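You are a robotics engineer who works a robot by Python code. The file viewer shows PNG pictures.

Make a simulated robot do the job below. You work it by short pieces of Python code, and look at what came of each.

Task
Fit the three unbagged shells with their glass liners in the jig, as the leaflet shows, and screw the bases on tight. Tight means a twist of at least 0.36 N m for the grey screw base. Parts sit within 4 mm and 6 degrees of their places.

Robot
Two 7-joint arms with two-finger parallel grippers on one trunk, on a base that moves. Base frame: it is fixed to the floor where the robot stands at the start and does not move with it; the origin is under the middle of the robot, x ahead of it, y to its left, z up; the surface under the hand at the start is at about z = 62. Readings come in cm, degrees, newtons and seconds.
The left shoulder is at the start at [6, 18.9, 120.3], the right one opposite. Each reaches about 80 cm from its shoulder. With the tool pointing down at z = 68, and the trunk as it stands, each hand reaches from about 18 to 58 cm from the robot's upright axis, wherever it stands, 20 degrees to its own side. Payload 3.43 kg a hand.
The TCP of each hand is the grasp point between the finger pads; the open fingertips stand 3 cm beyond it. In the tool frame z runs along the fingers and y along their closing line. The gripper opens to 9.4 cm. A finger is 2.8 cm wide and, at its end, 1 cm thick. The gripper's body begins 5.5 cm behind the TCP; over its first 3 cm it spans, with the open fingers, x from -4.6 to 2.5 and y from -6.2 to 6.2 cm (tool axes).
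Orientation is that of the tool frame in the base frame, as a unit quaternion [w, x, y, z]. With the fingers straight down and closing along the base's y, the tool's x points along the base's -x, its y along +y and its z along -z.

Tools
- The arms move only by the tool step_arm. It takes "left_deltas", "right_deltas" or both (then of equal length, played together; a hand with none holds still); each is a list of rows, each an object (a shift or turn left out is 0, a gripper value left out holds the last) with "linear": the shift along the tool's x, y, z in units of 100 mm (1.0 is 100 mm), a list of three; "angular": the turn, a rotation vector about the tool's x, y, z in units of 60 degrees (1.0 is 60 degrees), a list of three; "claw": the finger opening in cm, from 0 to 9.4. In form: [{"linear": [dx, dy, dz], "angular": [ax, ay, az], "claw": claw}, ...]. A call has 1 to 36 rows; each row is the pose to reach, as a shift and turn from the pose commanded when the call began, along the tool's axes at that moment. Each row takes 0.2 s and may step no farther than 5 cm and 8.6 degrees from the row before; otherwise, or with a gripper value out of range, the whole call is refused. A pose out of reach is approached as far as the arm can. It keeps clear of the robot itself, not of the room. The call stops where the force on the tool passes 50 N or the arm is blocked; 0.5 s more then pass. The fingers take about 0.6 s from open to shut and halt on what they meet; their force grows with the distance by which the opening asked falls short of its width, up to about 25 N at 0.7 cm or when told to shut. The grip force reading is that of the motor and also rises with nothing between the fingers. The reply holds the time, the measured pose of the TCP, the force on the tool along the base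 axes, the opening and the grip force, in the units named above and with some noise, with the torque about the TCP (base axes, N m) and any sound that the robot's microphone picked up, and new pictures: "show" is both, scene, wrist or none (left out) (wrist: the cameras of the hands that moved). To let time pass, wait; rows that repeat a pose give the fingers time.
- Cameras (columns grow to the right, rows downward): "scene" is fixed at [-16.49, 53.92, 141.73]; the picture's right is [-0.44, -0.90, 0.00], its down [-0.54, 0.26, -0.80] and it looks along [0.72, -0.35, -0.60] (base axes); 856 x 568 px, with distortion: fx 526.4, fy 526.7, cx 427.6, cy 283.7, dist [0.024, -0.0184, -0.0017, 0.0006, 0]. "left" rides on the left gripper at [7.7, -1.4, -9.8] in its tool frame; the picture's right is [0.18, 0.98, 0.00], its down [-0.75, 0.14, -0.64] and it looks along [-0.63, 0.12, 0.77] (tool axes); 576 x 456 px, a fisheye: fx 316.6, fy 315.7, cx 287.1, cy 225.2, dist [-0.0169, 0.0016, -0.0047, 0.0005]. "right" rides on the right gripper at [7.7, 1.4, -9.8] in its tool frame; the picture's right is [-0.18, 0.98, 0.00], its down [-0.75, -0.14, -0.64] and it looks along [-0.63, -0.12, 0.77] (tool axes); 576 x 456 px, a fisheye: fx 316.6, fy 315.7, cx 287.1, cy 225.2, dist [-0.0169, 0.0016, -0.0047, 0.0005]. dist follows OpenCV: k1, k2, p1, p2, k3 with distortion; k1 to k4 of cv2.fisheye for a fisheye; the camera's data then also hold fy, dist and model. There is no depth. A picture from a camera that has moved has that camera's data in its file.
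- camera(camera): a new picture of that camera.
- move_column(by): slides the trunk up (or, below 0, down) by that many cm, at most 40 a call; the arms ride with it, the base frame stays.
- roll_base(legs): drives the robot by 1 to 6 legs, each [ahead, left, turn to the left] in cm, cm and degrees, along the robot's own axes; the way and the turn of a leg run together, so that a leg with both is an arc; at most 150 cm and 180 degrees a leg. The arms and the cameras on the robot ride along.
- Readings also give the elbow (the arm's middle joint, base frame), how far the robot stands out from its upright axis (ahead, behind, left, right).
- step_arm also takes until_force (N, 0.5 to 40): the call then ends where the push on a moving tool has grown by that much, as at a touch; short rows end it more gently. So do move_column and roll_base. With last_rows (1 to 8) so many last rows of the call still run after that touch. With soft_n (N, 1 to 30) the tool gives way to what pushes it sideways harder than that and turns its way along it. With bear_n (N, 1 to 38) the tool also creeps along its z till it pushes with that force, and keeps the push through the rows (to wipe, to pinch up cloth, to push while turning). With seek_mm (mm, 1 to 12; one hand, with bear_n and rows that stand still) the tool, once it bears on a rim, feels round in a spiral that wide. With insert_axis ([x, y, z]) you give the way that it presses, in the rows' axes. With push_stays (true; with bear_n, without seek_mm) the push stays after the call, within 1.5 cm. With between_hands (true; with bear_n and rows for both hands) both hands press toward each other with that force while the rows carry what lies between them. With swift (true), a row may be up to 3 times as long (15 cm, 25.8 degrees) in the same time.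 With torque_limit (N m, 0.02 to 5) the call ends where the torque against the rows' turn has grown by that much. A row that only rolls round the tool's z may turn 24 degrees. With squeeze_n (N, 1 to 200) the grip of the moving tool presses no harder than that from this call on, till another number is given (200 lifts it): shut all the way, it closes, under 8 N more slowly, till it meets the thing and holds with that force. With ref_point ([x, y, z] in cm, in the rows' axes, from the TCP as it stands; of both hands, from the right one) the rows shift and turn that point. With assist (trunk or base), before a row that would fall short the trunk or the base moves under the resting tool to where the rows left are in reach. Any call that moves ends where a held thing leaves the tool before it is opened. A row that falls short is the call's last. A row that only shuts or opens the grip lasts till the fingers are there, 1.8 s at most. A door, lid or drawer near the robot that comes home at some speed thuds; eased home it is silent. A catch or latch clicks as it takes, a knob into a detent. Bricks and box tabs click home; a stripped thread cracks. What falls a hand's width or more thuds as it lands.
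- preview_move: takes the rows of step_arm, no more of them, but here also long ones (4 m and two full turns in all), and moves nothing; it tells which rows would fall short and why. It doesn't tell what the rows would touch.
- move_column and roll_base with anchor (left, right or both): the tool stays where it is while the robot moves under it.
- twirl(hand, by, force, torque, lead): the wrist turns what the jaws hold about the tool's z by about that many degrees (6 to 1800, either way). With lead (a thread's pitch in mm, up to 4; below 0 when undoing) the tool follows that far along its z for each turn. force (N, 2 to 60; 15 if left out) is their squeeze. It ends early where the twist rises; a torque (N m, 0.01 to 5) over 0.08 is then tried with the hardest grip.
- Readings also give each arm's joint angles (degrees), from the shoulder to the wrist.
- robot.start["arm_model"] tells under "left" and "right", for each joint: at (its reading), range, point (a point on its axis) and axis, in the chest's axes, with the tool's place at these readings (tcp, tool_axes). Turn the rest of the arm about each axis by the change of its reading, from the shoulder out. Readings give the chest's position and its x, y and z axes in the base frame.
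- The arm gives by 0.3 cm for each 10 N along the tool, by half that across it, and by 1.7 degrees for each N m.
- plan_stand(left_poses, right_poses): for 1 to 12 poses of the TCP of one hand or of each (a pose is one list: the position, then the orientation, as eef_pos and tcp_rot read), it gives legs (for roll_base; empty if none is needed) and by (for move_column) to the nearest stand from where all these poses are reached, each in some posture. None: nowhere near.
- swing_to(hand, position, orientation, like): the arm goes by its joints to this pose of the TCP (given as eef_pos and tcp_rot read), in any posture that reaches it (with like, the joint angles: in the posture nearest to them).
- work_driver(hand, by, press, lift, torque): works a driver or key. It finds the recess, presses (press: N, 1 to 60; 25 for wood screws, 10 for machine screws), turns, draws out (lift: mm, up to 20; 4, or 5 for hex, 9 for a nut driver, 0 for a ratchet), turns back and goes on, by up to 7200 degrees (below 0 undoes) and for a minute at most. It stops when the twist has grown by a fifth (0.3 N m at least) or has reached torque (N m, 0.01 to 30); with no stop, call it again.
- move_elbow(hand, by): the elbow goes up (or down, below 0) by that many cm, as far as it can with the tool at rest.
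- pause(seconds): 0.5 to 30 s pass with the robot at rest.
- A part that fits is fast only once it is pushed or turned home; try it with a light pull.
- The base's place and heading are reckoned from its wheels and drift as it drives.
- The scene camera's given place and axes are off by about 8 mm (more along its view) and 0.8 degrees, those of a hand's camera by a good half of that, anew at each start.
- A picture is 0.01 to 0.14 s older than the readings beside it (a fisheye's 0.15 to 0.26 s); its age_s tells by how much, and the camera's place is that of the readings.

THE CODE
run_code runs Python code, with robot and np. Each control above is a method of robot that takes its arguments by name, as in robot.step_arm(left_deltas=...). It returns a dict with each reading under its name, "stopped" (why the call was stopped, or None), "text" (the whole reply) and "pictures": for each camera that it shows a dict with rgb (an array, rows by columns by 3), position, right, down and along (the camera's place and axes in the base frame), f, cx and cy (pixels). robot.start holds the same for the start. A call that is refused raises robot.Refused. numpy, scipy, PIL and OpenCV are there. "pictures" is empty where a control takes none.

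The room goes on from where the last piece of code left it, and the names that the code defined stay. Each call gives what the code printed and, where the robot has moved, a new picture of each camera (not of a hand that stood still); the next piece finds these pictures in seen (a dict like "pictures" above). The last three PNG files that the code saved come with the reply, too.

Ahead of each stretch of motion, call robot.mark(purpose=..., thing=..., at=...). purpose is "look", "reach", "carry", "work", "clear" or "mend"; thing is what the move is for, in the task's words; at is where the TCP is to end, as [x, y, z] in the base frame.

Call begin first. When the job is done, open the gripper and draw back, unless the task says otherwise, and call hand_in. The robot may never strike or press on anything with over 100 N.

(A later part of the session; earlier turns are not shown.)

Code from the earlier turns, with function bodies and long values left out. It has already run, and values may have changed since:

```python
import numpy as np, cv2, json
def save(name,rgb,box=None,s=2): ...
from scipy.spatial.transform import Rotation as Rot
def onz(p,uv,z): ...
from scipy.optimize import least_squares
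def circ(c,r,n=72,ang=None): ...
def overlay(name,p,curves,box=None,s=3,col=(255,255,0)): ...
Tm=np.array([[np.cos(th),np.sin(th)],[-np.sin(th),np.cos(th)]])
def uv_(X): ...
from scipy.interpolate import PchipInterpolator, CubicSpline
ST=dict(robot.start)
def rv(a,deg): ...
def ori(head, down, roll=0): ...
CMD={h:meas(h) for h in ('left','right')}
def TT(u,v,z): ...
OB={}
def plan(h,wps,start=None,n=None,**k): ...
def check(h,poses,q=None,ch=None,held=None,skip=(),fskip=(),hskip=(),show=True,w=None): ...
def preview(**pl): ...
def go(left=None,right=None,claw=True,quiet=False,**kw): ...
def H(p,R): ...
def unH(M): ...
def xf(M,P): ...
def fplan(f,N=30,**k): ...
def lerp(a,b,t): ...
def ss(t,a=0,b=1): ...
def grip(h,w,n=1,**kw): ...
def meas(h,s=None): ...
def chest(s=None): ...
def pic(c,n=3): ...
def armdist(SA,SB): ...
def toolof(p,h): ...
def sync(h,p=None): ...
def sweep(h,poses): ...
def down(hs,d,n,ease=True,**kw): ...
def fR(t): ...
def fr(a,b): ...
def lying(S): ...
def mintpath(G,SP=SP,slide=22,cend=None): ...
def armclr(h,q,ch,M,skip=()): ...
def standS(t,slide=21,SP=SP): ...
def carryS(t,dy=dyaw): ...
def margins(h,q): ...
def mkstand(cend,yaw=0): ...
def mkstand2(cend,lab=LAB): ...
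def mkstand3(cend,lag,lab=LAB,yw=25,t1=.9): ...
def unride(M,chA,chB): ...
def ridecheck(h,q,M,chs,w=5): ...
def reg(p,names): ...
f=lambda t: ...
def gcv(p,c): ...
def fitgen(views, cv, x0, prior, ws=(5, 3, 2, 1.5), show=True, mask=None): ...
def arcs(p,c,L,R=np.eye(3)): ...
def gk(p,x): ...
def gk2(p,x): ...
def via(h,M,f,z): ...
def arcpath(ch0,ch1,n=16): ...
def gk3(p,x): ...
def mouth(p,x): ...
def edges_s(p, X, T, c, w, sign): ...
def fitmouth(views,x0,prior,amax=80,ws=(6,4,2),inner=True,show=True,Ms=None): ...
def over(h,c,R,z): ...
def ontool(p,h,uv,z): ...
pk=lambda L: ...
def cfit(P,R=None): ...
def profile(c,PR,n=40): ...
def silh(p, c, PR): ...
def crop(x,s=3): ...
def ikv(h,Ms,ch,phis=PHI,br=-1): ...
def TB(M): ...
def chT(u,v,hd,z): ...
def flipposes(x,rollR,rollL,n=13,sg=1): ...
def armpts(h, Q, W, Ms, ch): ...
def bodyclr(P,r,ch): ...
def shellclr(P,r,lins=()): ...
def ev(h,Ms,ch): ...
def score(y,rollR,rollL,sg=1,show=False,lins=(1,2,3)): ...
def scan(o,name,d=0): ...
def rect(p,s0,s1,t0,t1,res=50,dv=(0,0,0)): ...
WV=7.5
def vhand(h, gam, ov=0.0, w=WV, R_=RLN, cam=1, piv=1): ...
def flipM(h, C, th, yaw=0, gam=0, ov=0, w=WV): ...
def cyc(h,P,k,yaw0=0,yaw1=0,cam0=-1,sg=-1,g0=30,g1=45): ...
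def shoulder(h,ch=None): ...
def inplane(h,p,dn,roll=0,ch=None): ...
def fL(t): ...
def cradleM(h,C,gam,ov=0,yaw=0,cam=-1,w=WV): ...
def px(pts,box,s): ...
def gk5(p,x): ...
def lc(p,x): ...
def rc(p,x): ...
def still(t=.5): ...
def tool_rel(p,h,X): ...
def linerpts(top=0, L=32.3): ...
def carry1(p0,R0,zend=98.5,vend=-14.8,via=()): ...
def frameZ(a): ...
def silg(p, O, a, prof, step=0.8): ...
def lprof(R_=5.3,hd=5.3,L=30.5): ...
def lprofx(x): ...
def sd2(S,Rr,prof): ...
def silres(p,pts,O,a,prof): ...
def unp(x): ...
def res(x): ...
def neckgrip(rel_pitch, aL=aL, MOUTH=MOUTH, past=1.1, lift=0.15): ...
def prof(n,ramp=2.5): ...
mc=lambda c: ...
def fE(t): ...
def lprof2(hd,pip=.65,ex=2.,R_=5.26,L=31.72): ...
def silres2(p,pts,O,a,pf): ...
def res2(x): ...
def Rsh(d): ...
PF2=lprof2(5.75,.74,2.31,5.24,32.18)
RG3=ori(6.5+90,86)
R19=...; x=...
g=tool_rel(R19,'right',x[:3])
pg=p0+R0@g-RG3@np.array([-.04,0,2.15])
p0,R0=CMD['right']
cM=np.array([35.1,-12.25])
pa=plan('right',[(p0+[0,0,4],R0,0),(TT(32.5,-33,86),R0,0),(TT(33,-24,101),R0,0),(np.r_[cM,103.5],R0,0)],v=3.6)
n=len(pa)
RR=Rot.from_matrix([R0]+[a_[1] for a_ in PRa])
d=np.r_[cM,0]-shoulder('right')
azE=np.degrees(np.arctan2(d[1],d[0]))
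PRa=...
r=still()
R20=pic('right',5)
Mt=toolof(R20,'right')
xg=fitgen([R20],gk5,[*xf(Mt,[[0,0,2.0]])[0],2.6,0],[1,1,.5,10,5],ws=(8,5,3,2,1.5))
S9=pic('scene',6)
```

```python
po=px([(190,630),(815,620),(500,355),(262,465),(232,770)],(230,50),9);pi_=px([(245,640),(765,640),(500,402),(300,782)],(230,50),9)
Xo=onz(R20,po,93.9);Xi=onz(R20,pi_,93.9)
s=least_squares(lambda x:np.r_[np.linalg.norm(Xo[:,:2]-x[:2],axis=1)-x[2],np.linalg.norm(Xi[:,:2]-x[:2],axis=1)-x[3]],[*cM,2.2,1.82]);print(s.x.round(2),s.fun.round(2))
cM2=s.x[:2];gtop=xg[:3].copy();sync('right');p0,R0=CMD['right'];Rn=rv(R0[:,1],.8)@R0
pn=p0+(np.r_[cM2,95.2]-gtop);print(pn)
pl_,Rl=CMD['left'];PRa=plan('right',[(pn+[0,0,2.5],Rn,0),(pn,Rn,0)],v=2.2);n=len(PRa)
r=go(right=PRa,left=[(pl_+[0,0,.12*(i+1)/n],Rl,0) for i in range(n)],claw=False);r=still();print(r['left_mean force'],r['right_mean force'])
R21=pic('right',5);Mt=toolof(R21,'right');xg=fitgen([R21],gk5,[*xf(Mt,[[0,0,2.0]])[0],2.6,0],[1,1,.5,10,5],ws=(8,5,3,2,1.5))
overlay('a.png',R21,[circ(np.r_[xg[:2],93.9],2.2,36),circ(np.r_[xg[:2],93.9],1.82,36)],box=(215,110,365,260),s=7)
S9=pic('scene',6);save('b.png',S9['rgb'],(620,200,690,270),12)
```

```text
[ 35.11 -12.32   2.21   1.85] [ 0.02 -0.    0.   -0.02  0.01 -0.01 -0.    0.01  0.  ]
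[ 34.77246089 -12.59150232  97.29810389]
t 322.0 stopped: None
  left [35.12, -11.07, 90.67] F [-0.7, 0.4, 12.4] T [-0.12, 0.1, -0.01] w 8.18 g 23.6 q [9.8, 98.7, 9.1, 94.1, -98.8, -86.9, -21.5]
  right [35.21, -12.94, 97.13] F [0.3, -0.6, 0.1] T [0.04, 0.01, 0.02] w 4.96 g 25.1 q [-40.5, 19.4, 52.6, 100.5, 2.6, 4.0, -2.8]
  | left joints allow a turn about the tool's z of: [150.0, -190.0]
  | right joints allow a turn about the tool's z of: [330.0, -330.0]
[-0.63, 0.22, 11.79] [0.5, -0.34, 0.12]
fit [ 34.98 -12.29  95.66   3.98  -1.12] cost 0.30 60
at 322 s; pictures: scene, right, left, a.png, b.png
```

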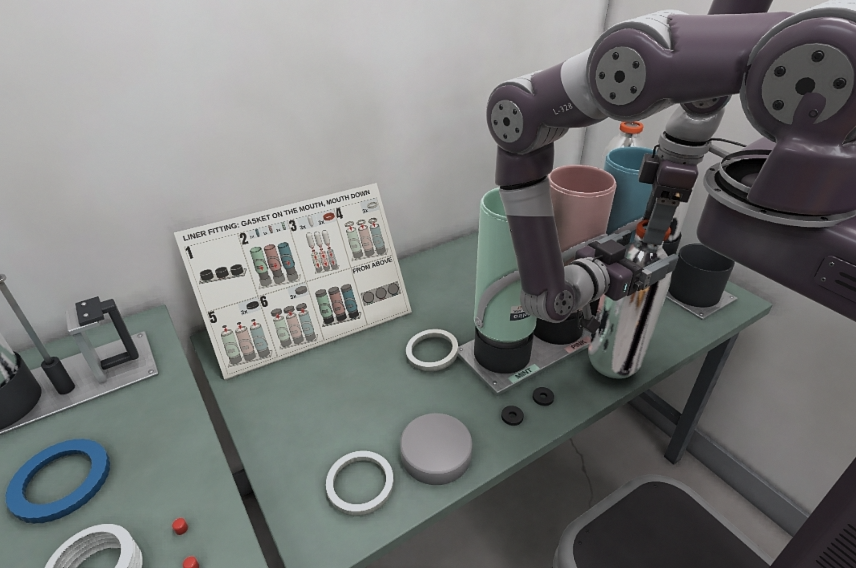

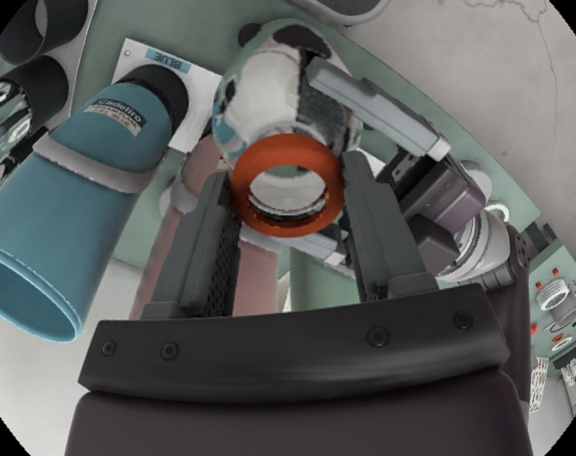

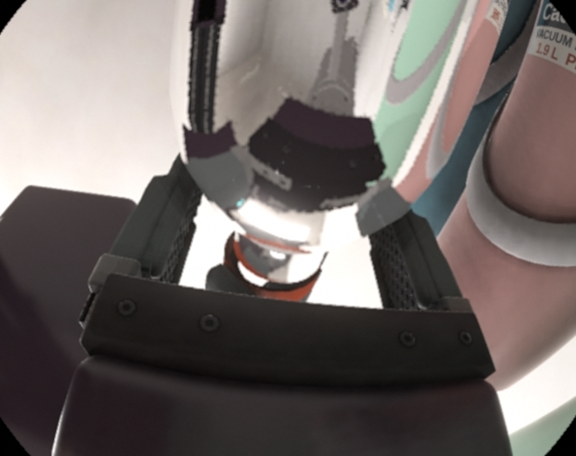

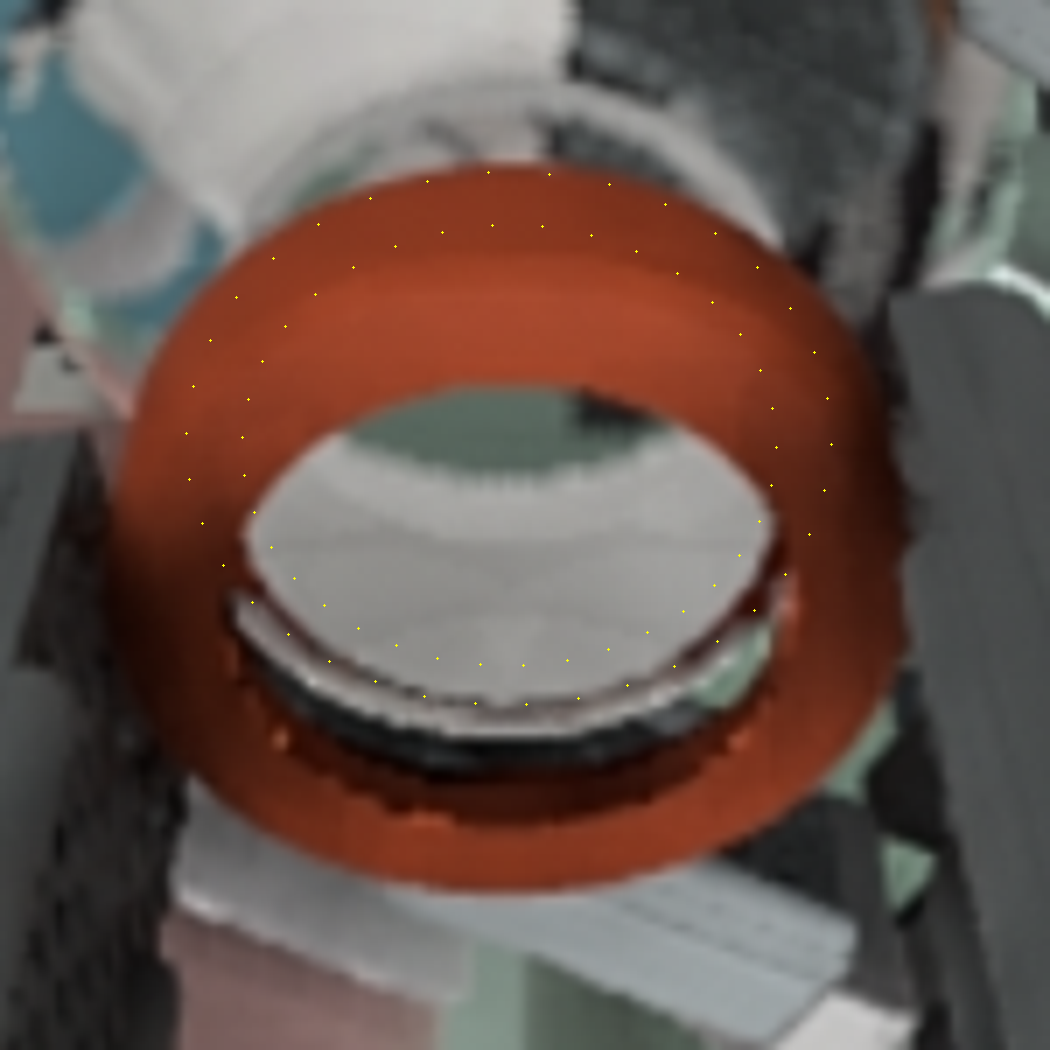

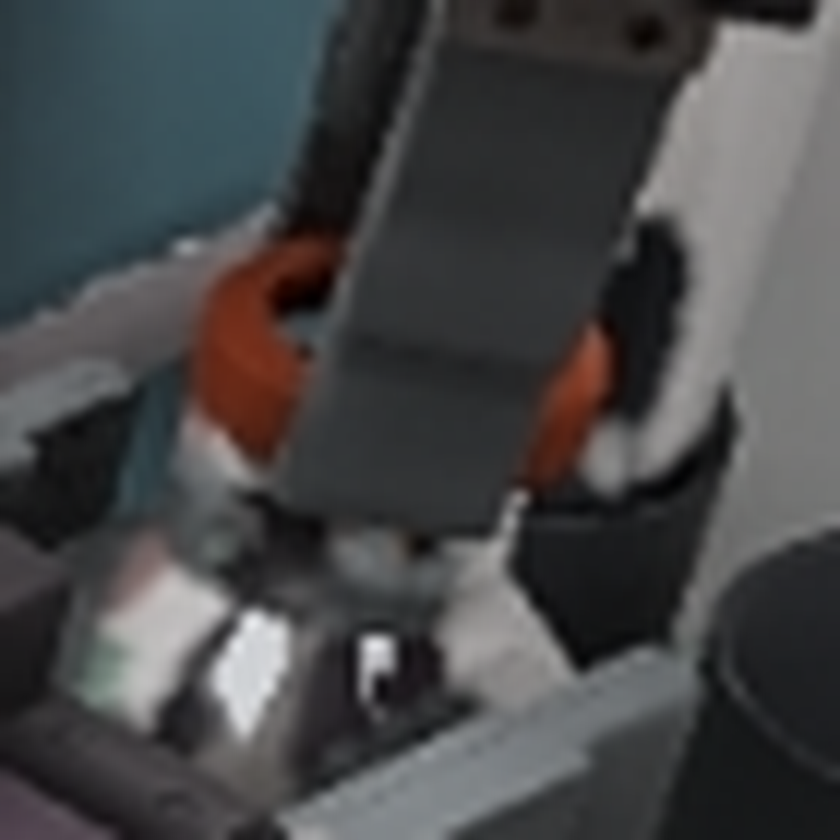

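```python
gc=xf(Mt,[[-.12,-.02,2.06]])[0];Xo=onz(R21,px([(520,737),(330,690),(700,680),(235,600),(785,575)],(215,110),7),93.9);print(gc.round(2),np.linalg.norm(Xo[:,:2]-gc[:2],axis=1).round(2))
p1,R1=CMD['right'];robot.mark(purpose='work',thing='orange gasket onto liner 1',at=[*map(float,cM),96.2])
r=go(right=[(p1,R1,0)]*8,claw=False,bear_n=8);print(r.get('heard'),r['right_mean force'],r['left_wrist_force'],r['left_width'])
r=still();R22=pic('right',4);save('a.png',R22['rgb'],(215,110,365,260),6)
```

```text
[ 35.15 -12.17  95.36] [2.31 2.25 2.26 2.18 2.12]
t 324.5 stopped: None
  right [35.17, -12.68, 95.97] F [3.9, -1.1, 1.6] T [0.18, -0.05, -0.02] w 4.96 g 24.5 q [-40.5, 20.9, 54.6, 97.8, 5.7, 2.9, -5.8]
  | right joints allow a turn about the tool's z of: [330.0, -330.0]
  | heard: snap
snap [1.38, 0.63, 0.89] [-5.4, 2.4, 12.7] 8.18
at 325 s; pictures: scene, right, left, a.png
```

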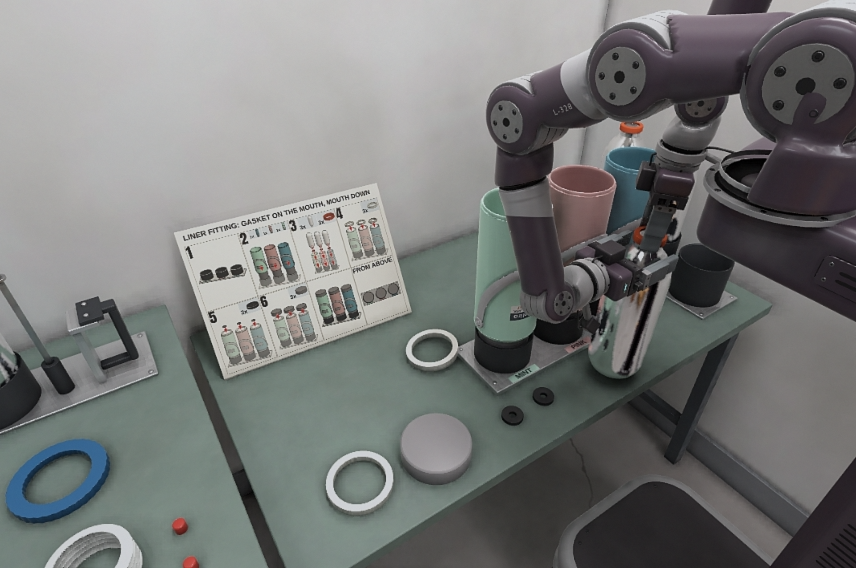

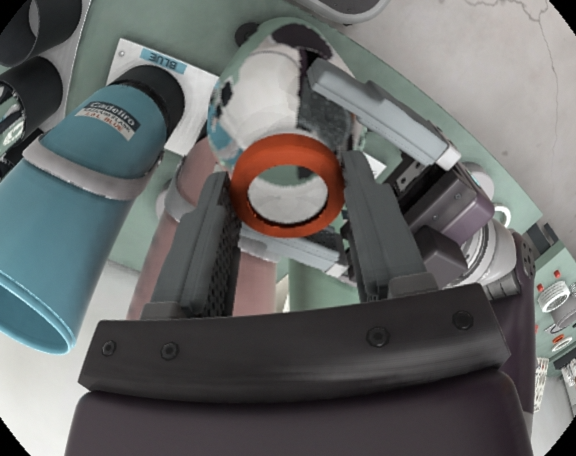

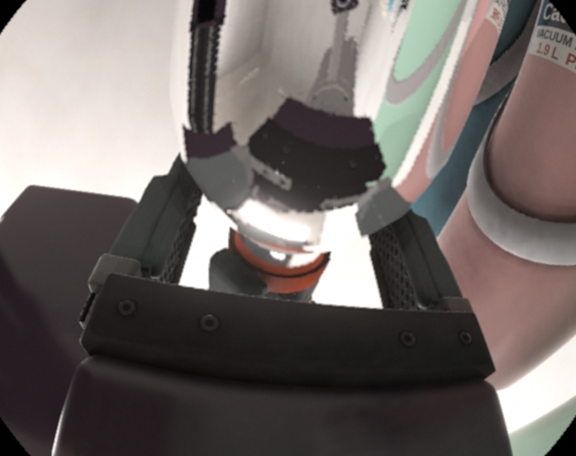

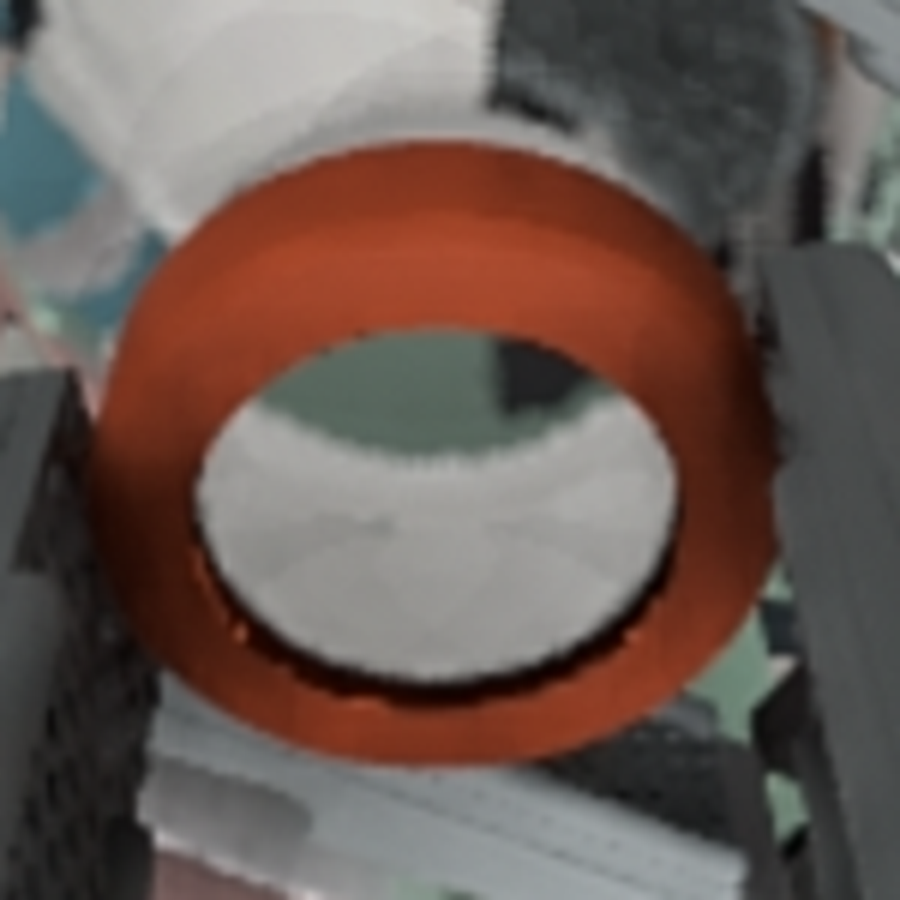

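```python
RLN=5.25;CPk=Tm@np.array([35.08,-12.05]);print(CPk)
def vhand(h,gam,ov=0.,w=WV,R_=None,cam=1,piv=1):
    R_=R_ or RLN;s=1 if h=='left' else -1;R=ori(-90*s,gam,180 if cam==1 else 0);d=np.sqrt(R_**2-(w/2)**2)-ov
    k=np.array([-cam*-1.4*piv,0,3.]) if False else np.array([cam*1.4*piv,0,3.]);return H(np.array([0,s*d,1.4*piv])-R@k,R)
SC=7.35  # middle of the fingertip edges above the pip
def parkF(P,lean): return TB(H(np.r_[P,62.0],rv([1,0,0],lean))@H([0,0,SC],np.eye(3)))   # lean>0: top to the right
MRv=parkF(CPk,3.5)@vhand('right',35,0,cam=-1);MRp=parkF(CPk,3.5)@vhand('right',35,-2,cam=-1)
print(xf(MRv,[[-1.4,3.75,3],[1.4,3.75,3]]).round(2))
OB['park']=[(35.08,-12.1,5.3,62,87),(35.08,-12.1,4.3,87,90),(35.08,-12.1,2.6,90,94.5)]
sync('right');p0,R0=CMD['right']
PRa=plan('right',[(p0+[0,0,2.5],R0,7.5),(TT(33.5,-23,98.5),ori(6.5+38,76),7.5),(TT(33.8,-29,90),ori(6.5+62,60),7.5),(TT(33.5,-28,78),ori(6.5+90,42),7.5),(*unH(MRp),7.5)],start=(p0,R0,7.5),v=4,w=7.5)
check('right',PRa[2:]);check('right',PRa);preview(right=PRa);print(armdist(sweep('right',PRa),sweep('left',[(*meas('left'),8.5)]*len(PRa))))
```

```text
[ 33.49040197 -15.9437096 ]
[[ 31.83 -16.65  70.51]
 [ 32.   -18.1   68.12]]
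right n 13 ikerr 1.94 qend [  15.   97.   63.   14.   71.   55. -172.] qmin [ -32.  -18.   63.   12.   11.    6. -172.] qmax [ 18.  97.  95.  93. 128.  55. -18.] 
    [(('fing', 'park'), (1.1, 0)), (('body', 'blueJ'), (2.0, 9)), (('fing', 'blueJ'), (2.4, 6)), (('body', 'cupB'), (3.5, 12)), (('body', 'table'), (4.1, 12))]
right n 15 ikerr 1.94 qend [  15.   97.   63.   14.   71.   55. -172.] qmin [ -40.  -18.   53.   12.    5.    2. -172.] qmax [ 18.  97.  95. 100. 128.  55.  -5.] 
    [(('fing', 'park'), (1.1, 2)), (('body', 'blueJ'), (2.0, 11)), (('fing', 'blueJ'), (2.4, 8)), (('body', 'cupB'), (3.5, 14)), (('body', 'table'), (4.1, 14))]
every row is in reach
2.09863927682135
at 325 s; pictures: scene
```

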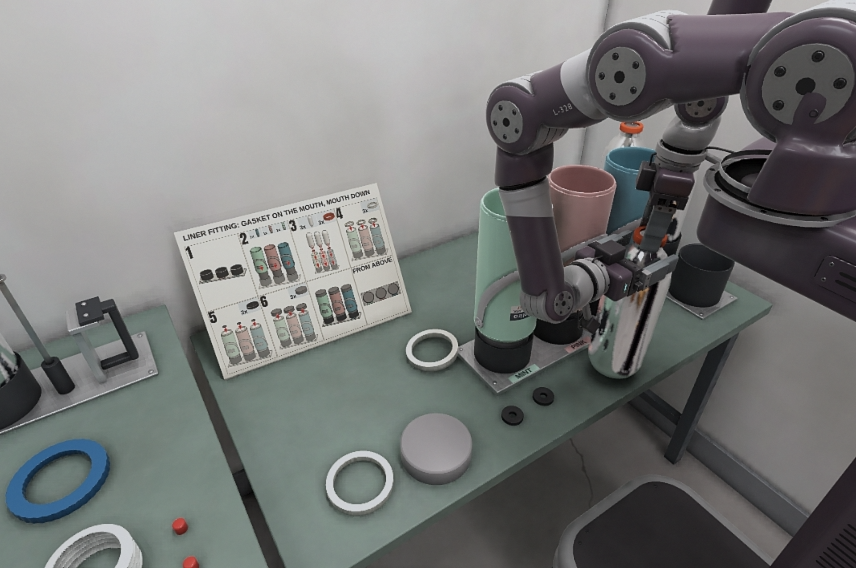

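```python
def viaf(wps,n=None,v=4,w=7.5,h='right',start=None):
    # wps: (p, heading offset from the arm's plane or None, heading, pitch, claw) ; smooth in these coordinates
    P=np.array([a[0] for a in wps]);A=np.array([a[1:] for a in wps],float)
    d=np.maximum(np.linalg.norm(np.diff(P,axis=0),axis=1)/v,np.linalg.norm(np.diff(A[:,:3],axis=0),axis=1)/w)+.2;t=np.r_[0,np.cumsum(d)];t/=t[-1];fp=PchipInterpolator(t,P);fa=PchipInterpolator(t,A);S=shoulder(h)
    def f(x):
        p=fp(x);k,hd,dn,c=fa(x);d=p-S;az=np.degrees(np.arctan2(d[1],d[0]));return p,ori(az*k+hd*(1-k),dn),float(c)
    return fplan(f,40,v=v,w=w,n=n)
hdv=np.degrees(np.arctan2(MRp[1,2],MRp[0,2]));dnv=np.degrees(np.arcsin(-MRp[2,2]));print(hdv,dnv)
PRa=viaf([(p0,1,96.5,86.8,7.5),(p0+[0,0,2.3],1,96.5,78,7.5),(TT(34,-22,98),1,96.5,66,7.5),(TT(33.8,-28,91),.5,96.5,58,7.5),(TT(33.5,-27.5,79),0,96.5,44,7.5),(MRp[:3,3],0,hdv,dnv,7.5)])
check('right',PRa[2:]);check('right',PRa);preview(right=PRa);print(np.degrees(Rot.from_matrix(PRa[0][1]@R0.T).magnitude()),np.degrees(Rot.from_matrix(PRa[-1][1]@MRp[:3,:3].T).magnitude()))
```

```text
96.49999999999999 31.499999999999993
right n 15 ikerr 0.02 qend [  17.  103.   47.   29. -108.  -59.    1.] qmin [ -38.   -7.   47.   29. -108.  -59.  -14.] qmax [ 18. 103.  94. 101.  -0.  -9.   1.] 
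    [(('fing', 'park'), (0.3, 1)), (('body', 'blueJ'), (2.0, 10)), (('fing', 'blueJ'), (2.5, 7)), (('body', 'cupB'), (3.5, 14)), (('body', 'table'), (4.1, 14))]
right n 17 ikerr 0.02 qend [  17.  103.   47.   29. -108.  -59.    1.] qmin [ -41.   -7.   47.   29. -108.  -59.  -14.] qmax [ 18. 103.  94. 101.   5.   1.   1.] 
    [(('fing', 'park'), (0.3, 3)), (('body', 'blueJ'), (2.0, 12)), (('fing', 'blueJ'), (2.5, 9)), (('body', 'cupB'), (3.5, 16)), (('body', 'table'), (4.1, 16))]
every row is in reach
1.9264817736163626 1.7780805520745273e-14
at 325 s; pictures: scene
```

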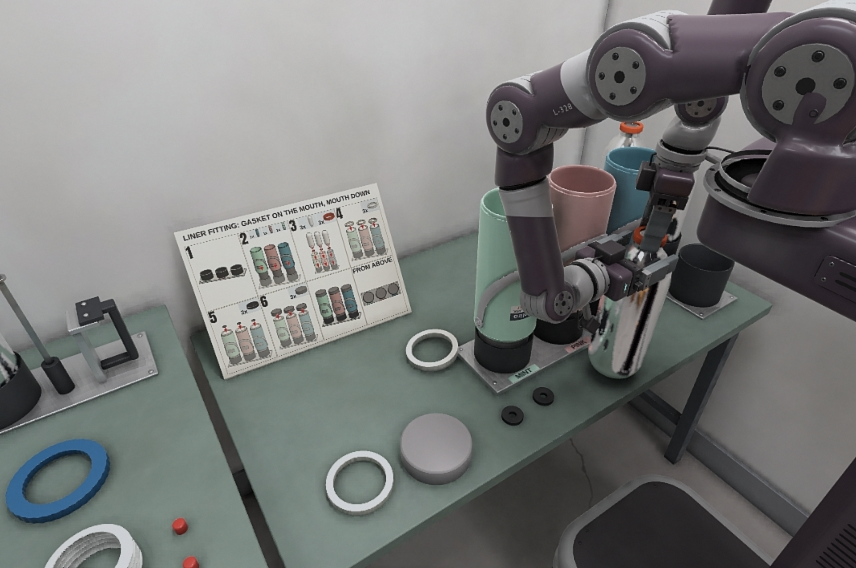

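```python
PRa=viaf([(p0,1,96.5,86.8,7.5),(p0+[0,0,3.3],1,96.5,79,7.5),(TT(34,-22.5,99.3),1,96.5,66,7.5),(TT(33.6,-28.5,91),.5,96.5,58,7.5),(TT(33.4,-27.5,79),0,96.5,44,7.5),(MRp[:3,3],0,hdv,dnv,7.5)],v=3.3)
check('right',PRa[2:]);print(chest()[0])
robot.mark(purpose='reach',thing='glass liner 1 (two-hand cradle)',at=[float(x) for x in MRv[:3,3]])
r=grip('right',7.5,1);print(r['left_wrist_force'],r['left_width'])
r=go(right=PRa);r=still();print(r['left_mean force'],r['left_width'],r['left_eef_pos'],r['chest position'])
R23=pic('right',5);S10=pic('scene',5);O4=np.array([35.08,-12.0,61.85])
overlay('a.png',R23,[silg(R23,O4,np.array([0,0,1.]),PF2,.3)[0]],s=2.5)
```

```text
right n 16 ikerr 0.01 qend [  17.  104.   47.   29. -108.  -59.    1.] qmin [ -38.   -9.   47.   29. -108.  -59.  -15.] qmax [ 17. 104.  93. 106.  -0.  -7.   1.] 
    [(('fing', 'park'), (1.5, 1)), (('body', 'blueJ'), (2.0, 14)), (('fing', 'blueJ'), (2.6, 8)), (('body', 'cupB'), (3.5, 15)), (('body', 'table'), (4.1, 15))]
[  6.56819527 -16.12328088 127.61      ]
t 325.6 stopped: None
  right [34.95, -12.81, 95.91] F [0.1, 0.4, 0.2] T [0.02, 0.01, 0.0] w 7.47 g 0.0 q [-40.5, 21.7, 53.6, 98.5, 3.6, 3.1, -3.7]
  | right joints allow a turn about the tool's z of: [330.0, -330.0]
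[-0.2, 0.7, 11.9] 8.17
t 329.9 stopped: None
  right [36.11, -22.08, 70.59] F [0.8, -0.1, -0.4] T [-0.01, 0.03, 0.03] w 7.47 g 0.0 q [18.0, 86.4, 59.3, 37.3, -106.5, -57.4, -3.5]
  | right joints allow a turn about the tool's z of: [180.0, -180.0]
[-0.07, 0.0, 12.34] 8.14 [35.1, -11.01, 90.63] [6.71, -16.14, 122.66]
at 330 s; pictures: scene, right, left, a.png
```

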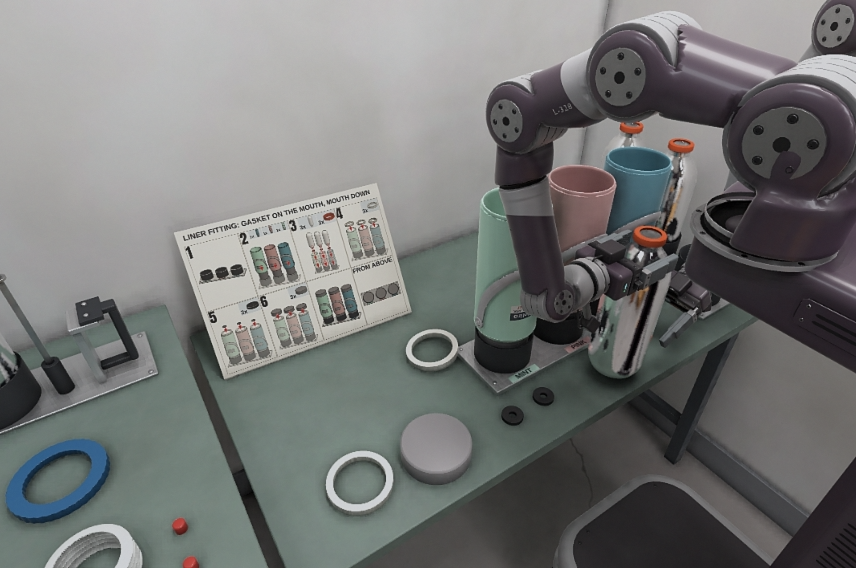

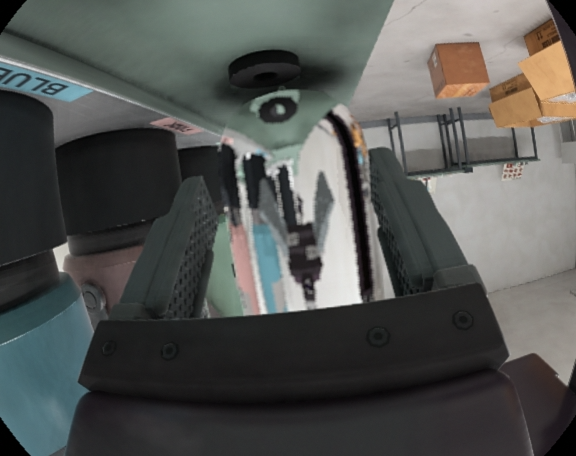

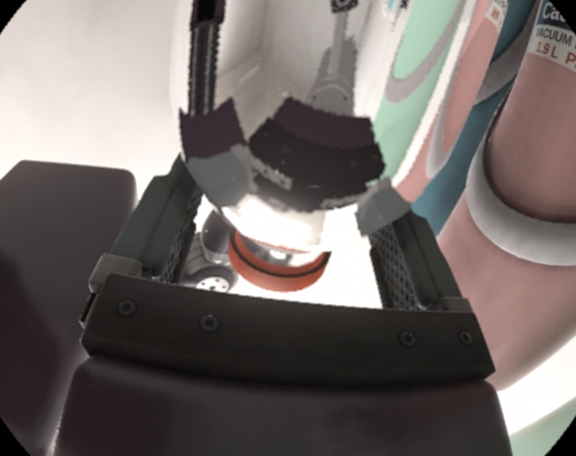

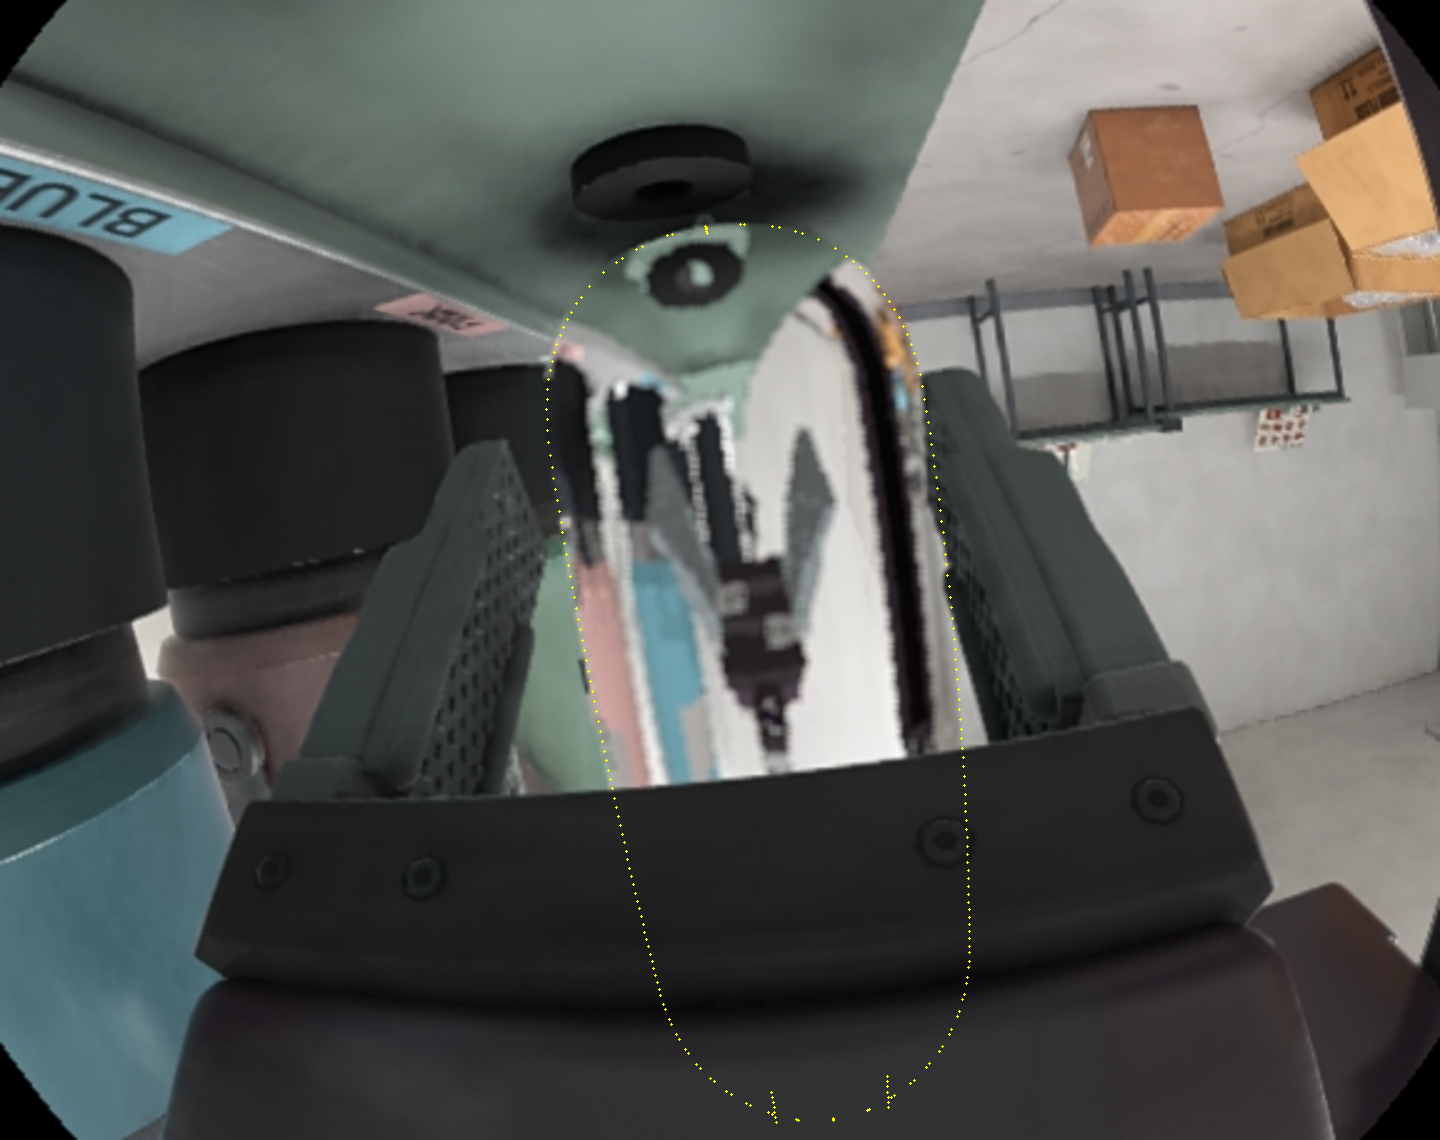

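```python
b0=np.array(r['right_mean force']);print('bias',b0)
def axisfit(p,O,a=np.array([0,0,1.]),smin=1.5,smax=16,prior=(1,1,.02,.02,.3)):
    m=(PF2[:,0]>smin)&(PF2[:,0]<smax);pf=np.vstack([PF2[m],[[smax,5.24]]])
    def cv(p,x):
        b=a+[x[2],x[3],0];X,T=silg(p,O+[x[0],x[1],x[4]],b/np.linalg.norm(b),pf,.4);k=np.abs(T).sum(1)>0;return X[k],T[k]
    return fitgen([p],cv,np.zeros(5),prior,ws=(4,2.5,1.5))
xa=axisfit(R23,O4,prior=(1,.3,.005,.005,.2));print(tool_rel(R23,'right',O4+[xa[0],xa[1],8.75]))
ev_=TT(0,1,0);p0,R0=CMD['right'];pt=MRv[:3,3]+[0,0,.4]
r=go(right=plan('right',[(pt+ev_*.1,R0,7.5)],v=1.2),quiet=True)
p1=CMD['right'][0];r=go(right=[(p1+ev_*.13*(i+1),R0,7.5) for i in range(10)],until_force=5);r=still();print(r['right_mean force'],r['left_mean force'],uv_(meas('right')[0]),uv_(CMD['right'][0]),uv_(MRv[:3,3]))
```

```text
bias [0.05 0.1  0.27]
fit [ 0.04 -0.06  0.   -0.   -0.12] cost 0.32 50
[-5.18235876 -0.11020267  8.3922802 ]
t 334.2 stopped: stopped in row 10 (right hand): the force on the tool changed by as much as was asked; the commanded pose now lies on the row's line, as far along as the tool got
  right [35.84, -19.28, 71.27] F [1.0, -2.0, -0.3] T [0.01, 0.04, 0.0] w 7.55 g 1.9 q [11.0, 83.5, 62.5, 38.5, -98.0, -57.3, -5.5]
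  | right joints allow a turn about the tool's z of: [190.0, -180.0]
  | stopped in row 10 (right hand): the force on the tool changed by as much as was asked; the commanded pose now lies on the row's line, as far along as the tool got
[0.65, -1.79, 0.2] [-0.13, 0.3, 4.16] [ 33.4 -22.8] [ 33.4 -22.8] [ 33.5 -23.4]
at 335 s; pictures: scene, right, left
```

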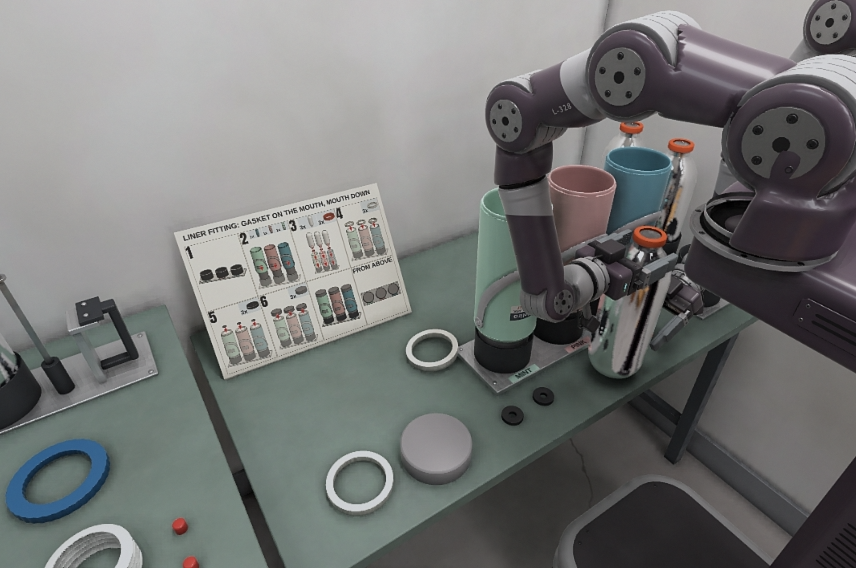

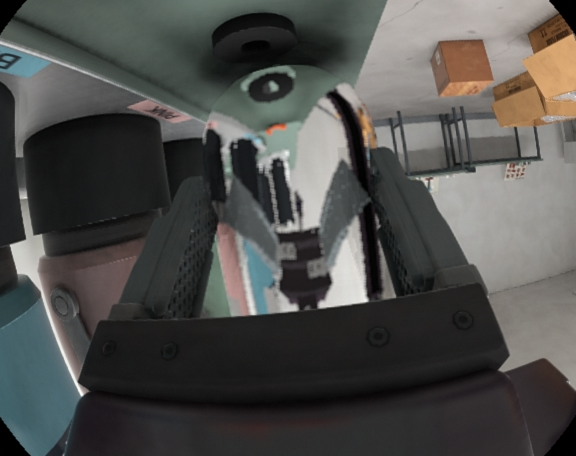

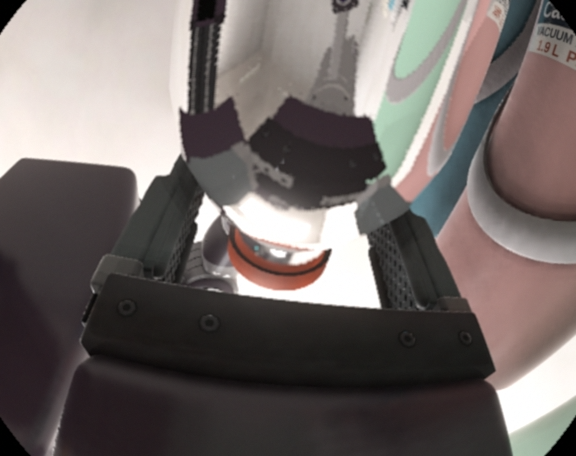

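```python
print(ST['left_width'],ST['left_eef_pos'],ST['left_grasp_force'],ST['chest position'])
p1,R0=CMD['right'];ptouch=p1.copy()
r=go(right=[(p1+ev_*.12,R0,7.5)]*1+[(p1+ev_*.12-[0,0,z],R0,7.5) for z in (.1,.2,.3,.4,.45,.45,.45,.45)],claw=False);print(r['right_mean force'],r['left_wrist_force'],r['left_width'])
F=np.array(r['right_mean force'])-b0;print((Tm@F[:2]).round(2),F[2])
```

```text
8.03 [35.0, -10.93, 90.76] 20.4 [6.77, -16.13, 122.66]
t 336.6 stopped: None
  right [35.87, -19.13, 70.81] F [2.6, -2.5, 1.0] T [0.05, -0.05, -0.1] w 7.54 g 1.0 q [11.0, 85.2, 61.5, 37.6, -98.3, -57.5, -5.2]
  | right joints allow a turn about the tool's z of: [190.0, -180.0]
[2.36, -2.63, 1.14] [-0.4, 0.5, 8.9] 8.02
[ 1.99 -2.97] 0.8699999999999999
at 337 s; pictures: scene, right, left
```

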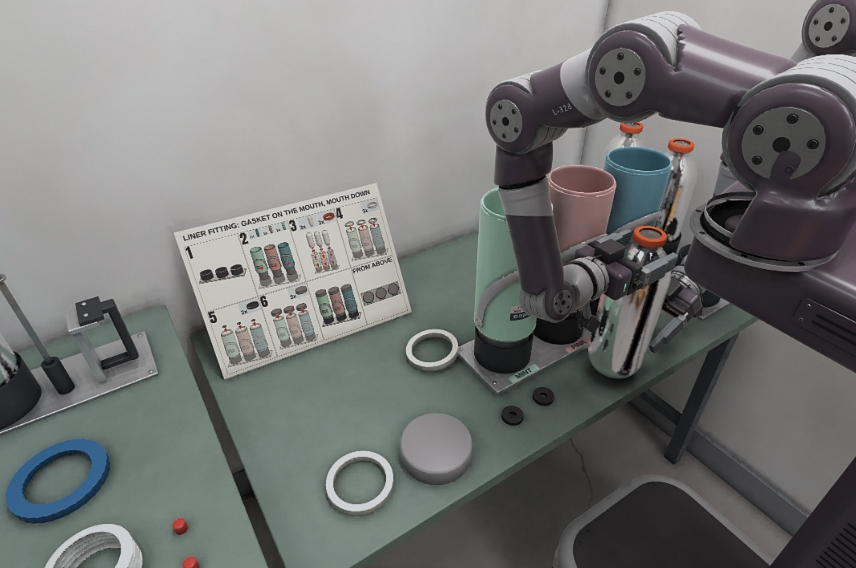

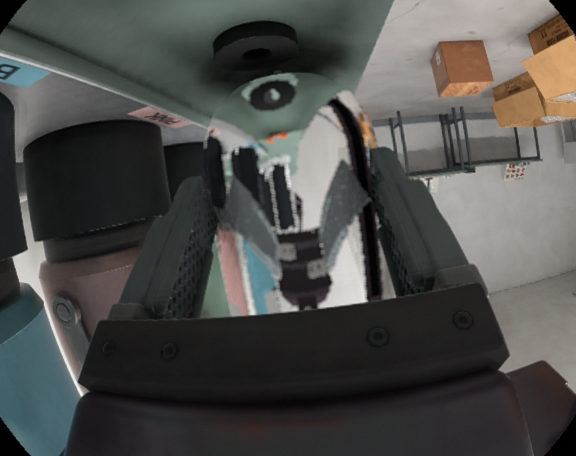

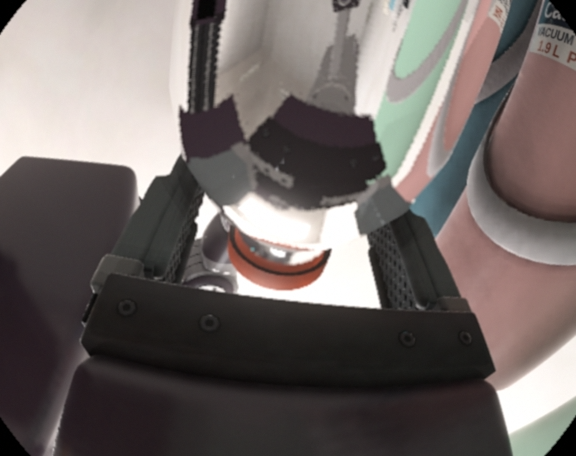

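```python
SC=8.0;CPk=np.array([33.55,-15.85]);MRv=parkF(CPk,3.5)@vhand('right',35,0,cam=-1);print(uv_(MRv[:3,3]),MRv[2,3],np.round(Tm@meas('right')[0][:2],2),meas('right')[0][2])
sync('left');pl_,Rl=CMD['left'];pl_=pl_-[0,0,.1];n=7
PRa=plan('right',[(*unH(MRv),7.5)],n=3);PRa+=PRa[-1:]*(n+1-3)
PLa=[(pl_-ev_*1.62*s_-[0,0,.05*s_],Rl,0) for s_ in ss(np.arange(1,n+1)/n)];PLa+=PLa[-1:]
robot.mark(purpose='reach',thing='glass liner 1 (two-hand cradle)',at=[float(x) for x in MRv[:3,3]])
r=go(left=PLa,right=PRa,claw=False);r=still();print(r['left_mean force'],r['right_mean force'],r['left_width'])
R24=pic('right',5);aq=rv(TT(1,0,0),3.5)@np.array([0,0,1.]);O4=TT(*CPk,61.8);xa=axisfit(R24,O4,aq,prior=(1,.3,.02,.005,.2))
Mt=toolof(R24,'right');X=xf(Mt,[[-1.4,3.75,3],[-1.4,-3.75,3]])-(O4+[xa[0],xa[1],0]);b=aq+[xa[2],xa[3],0];print(np.linalg.norm(X-np.outer(X@b,b),axis=1)-5.24)
```

```text
[ 33.5 -23.4] 71.53195991211386 [ 33.46 -22.62] 70.80999999999999
t 338.3 stopped: None
  left [35.25, -12.63, 90.74] F [-0.3, -0.8, 16.3] T [-0.11, 0.16, 0.08] w 8.01 g 24.3 q [6.0, 82.2, 25.4, 94.7, -95.6, -88.8, -22.1]
  right [35.97, -19.72, 71.61] F [0.7, -0.9, 0.4] T [0.04, 0.01, -0.07] w 7.49 g 0.0 q [12.4, 83.6, 61.5, 39.0, -100.6, -57.5, -4.4]
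  | left joints allow a turn about the tool's z of: [160.0, -190.0]
  | right joints allow a turn about the tool's z of: [190.0, -180.0]
[-0.36, -0.82, 16.44] [-0.03, -0.04, 0.01] 8.01
fit [ 0.16  0.01 -0.   -0.    0.14] cost 0.32 42
[0.0955876  0.02671019]
at 339 s; pictures: scene, right, left
```

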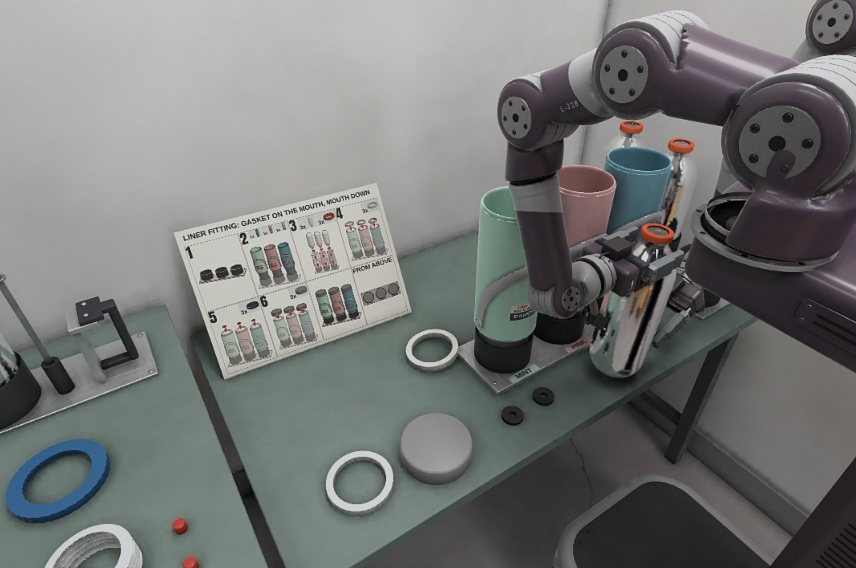

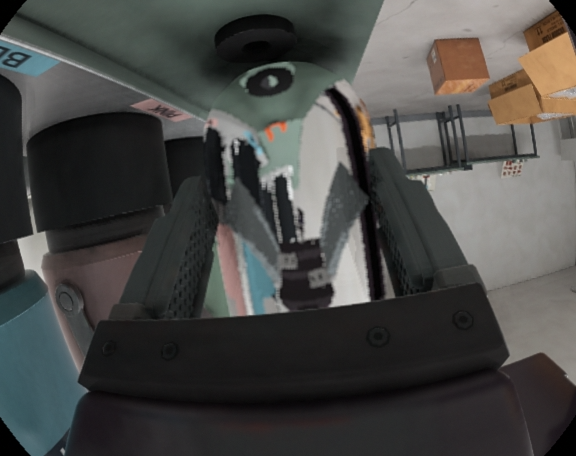

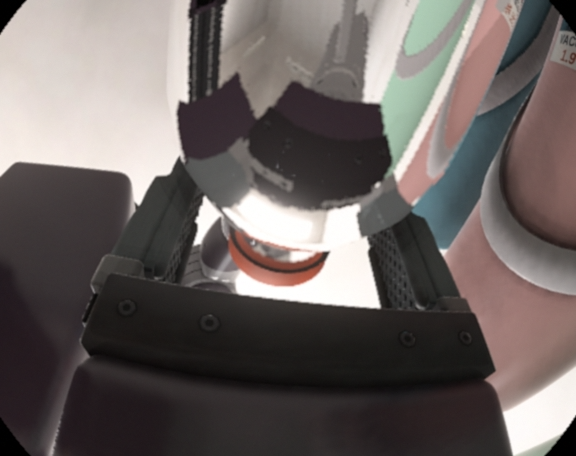

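```python
pl_,Rl=CMD['left']
r=go(left=[(pl_+[0,0,z],Rl,c) for z,c in ((.1,0),(.25,8.4),(.3,8.8),(.3,9.2),(.3,9.4))]);r=still(.8);print(r['left_mean force'],r['right_mean force'],r['left_width'])
R25=pic('right',5);S11=pic('scene',5);L9_=pic('left',5);xa=axisfit(R25,O4,aq,prior=(1,.3,.02,.005,.2))
overlay('a.png',S11,[silg(S11,O4+[0,0,0],aq,PF2,.4)[0],circ(O4+aq*32.4,2.58,36)],box=(570,200,700,390),s=5)
```

```text
t 340.1 stopped: None
  left [35.23, -12.6, 90.73] F [-0.2, 0.5, -0.9] T [0.03, -0.02, -0.01] w 9.21 g 0.0 q [5.9, 81.7, 25.6, 95.1, -95.3, -88.3, -22.4]
  | left joints allow a turn about the tool's z of: [160.0, -190.0]
[-0.22, -0.1, 0.15] [0.05, -0.37, 0.21] 9.21
fit [ 0.16 -0.02 -0.   -0.    0.15] cost 0.28 44
at 341 s; pictures: scene, left, a.png
```

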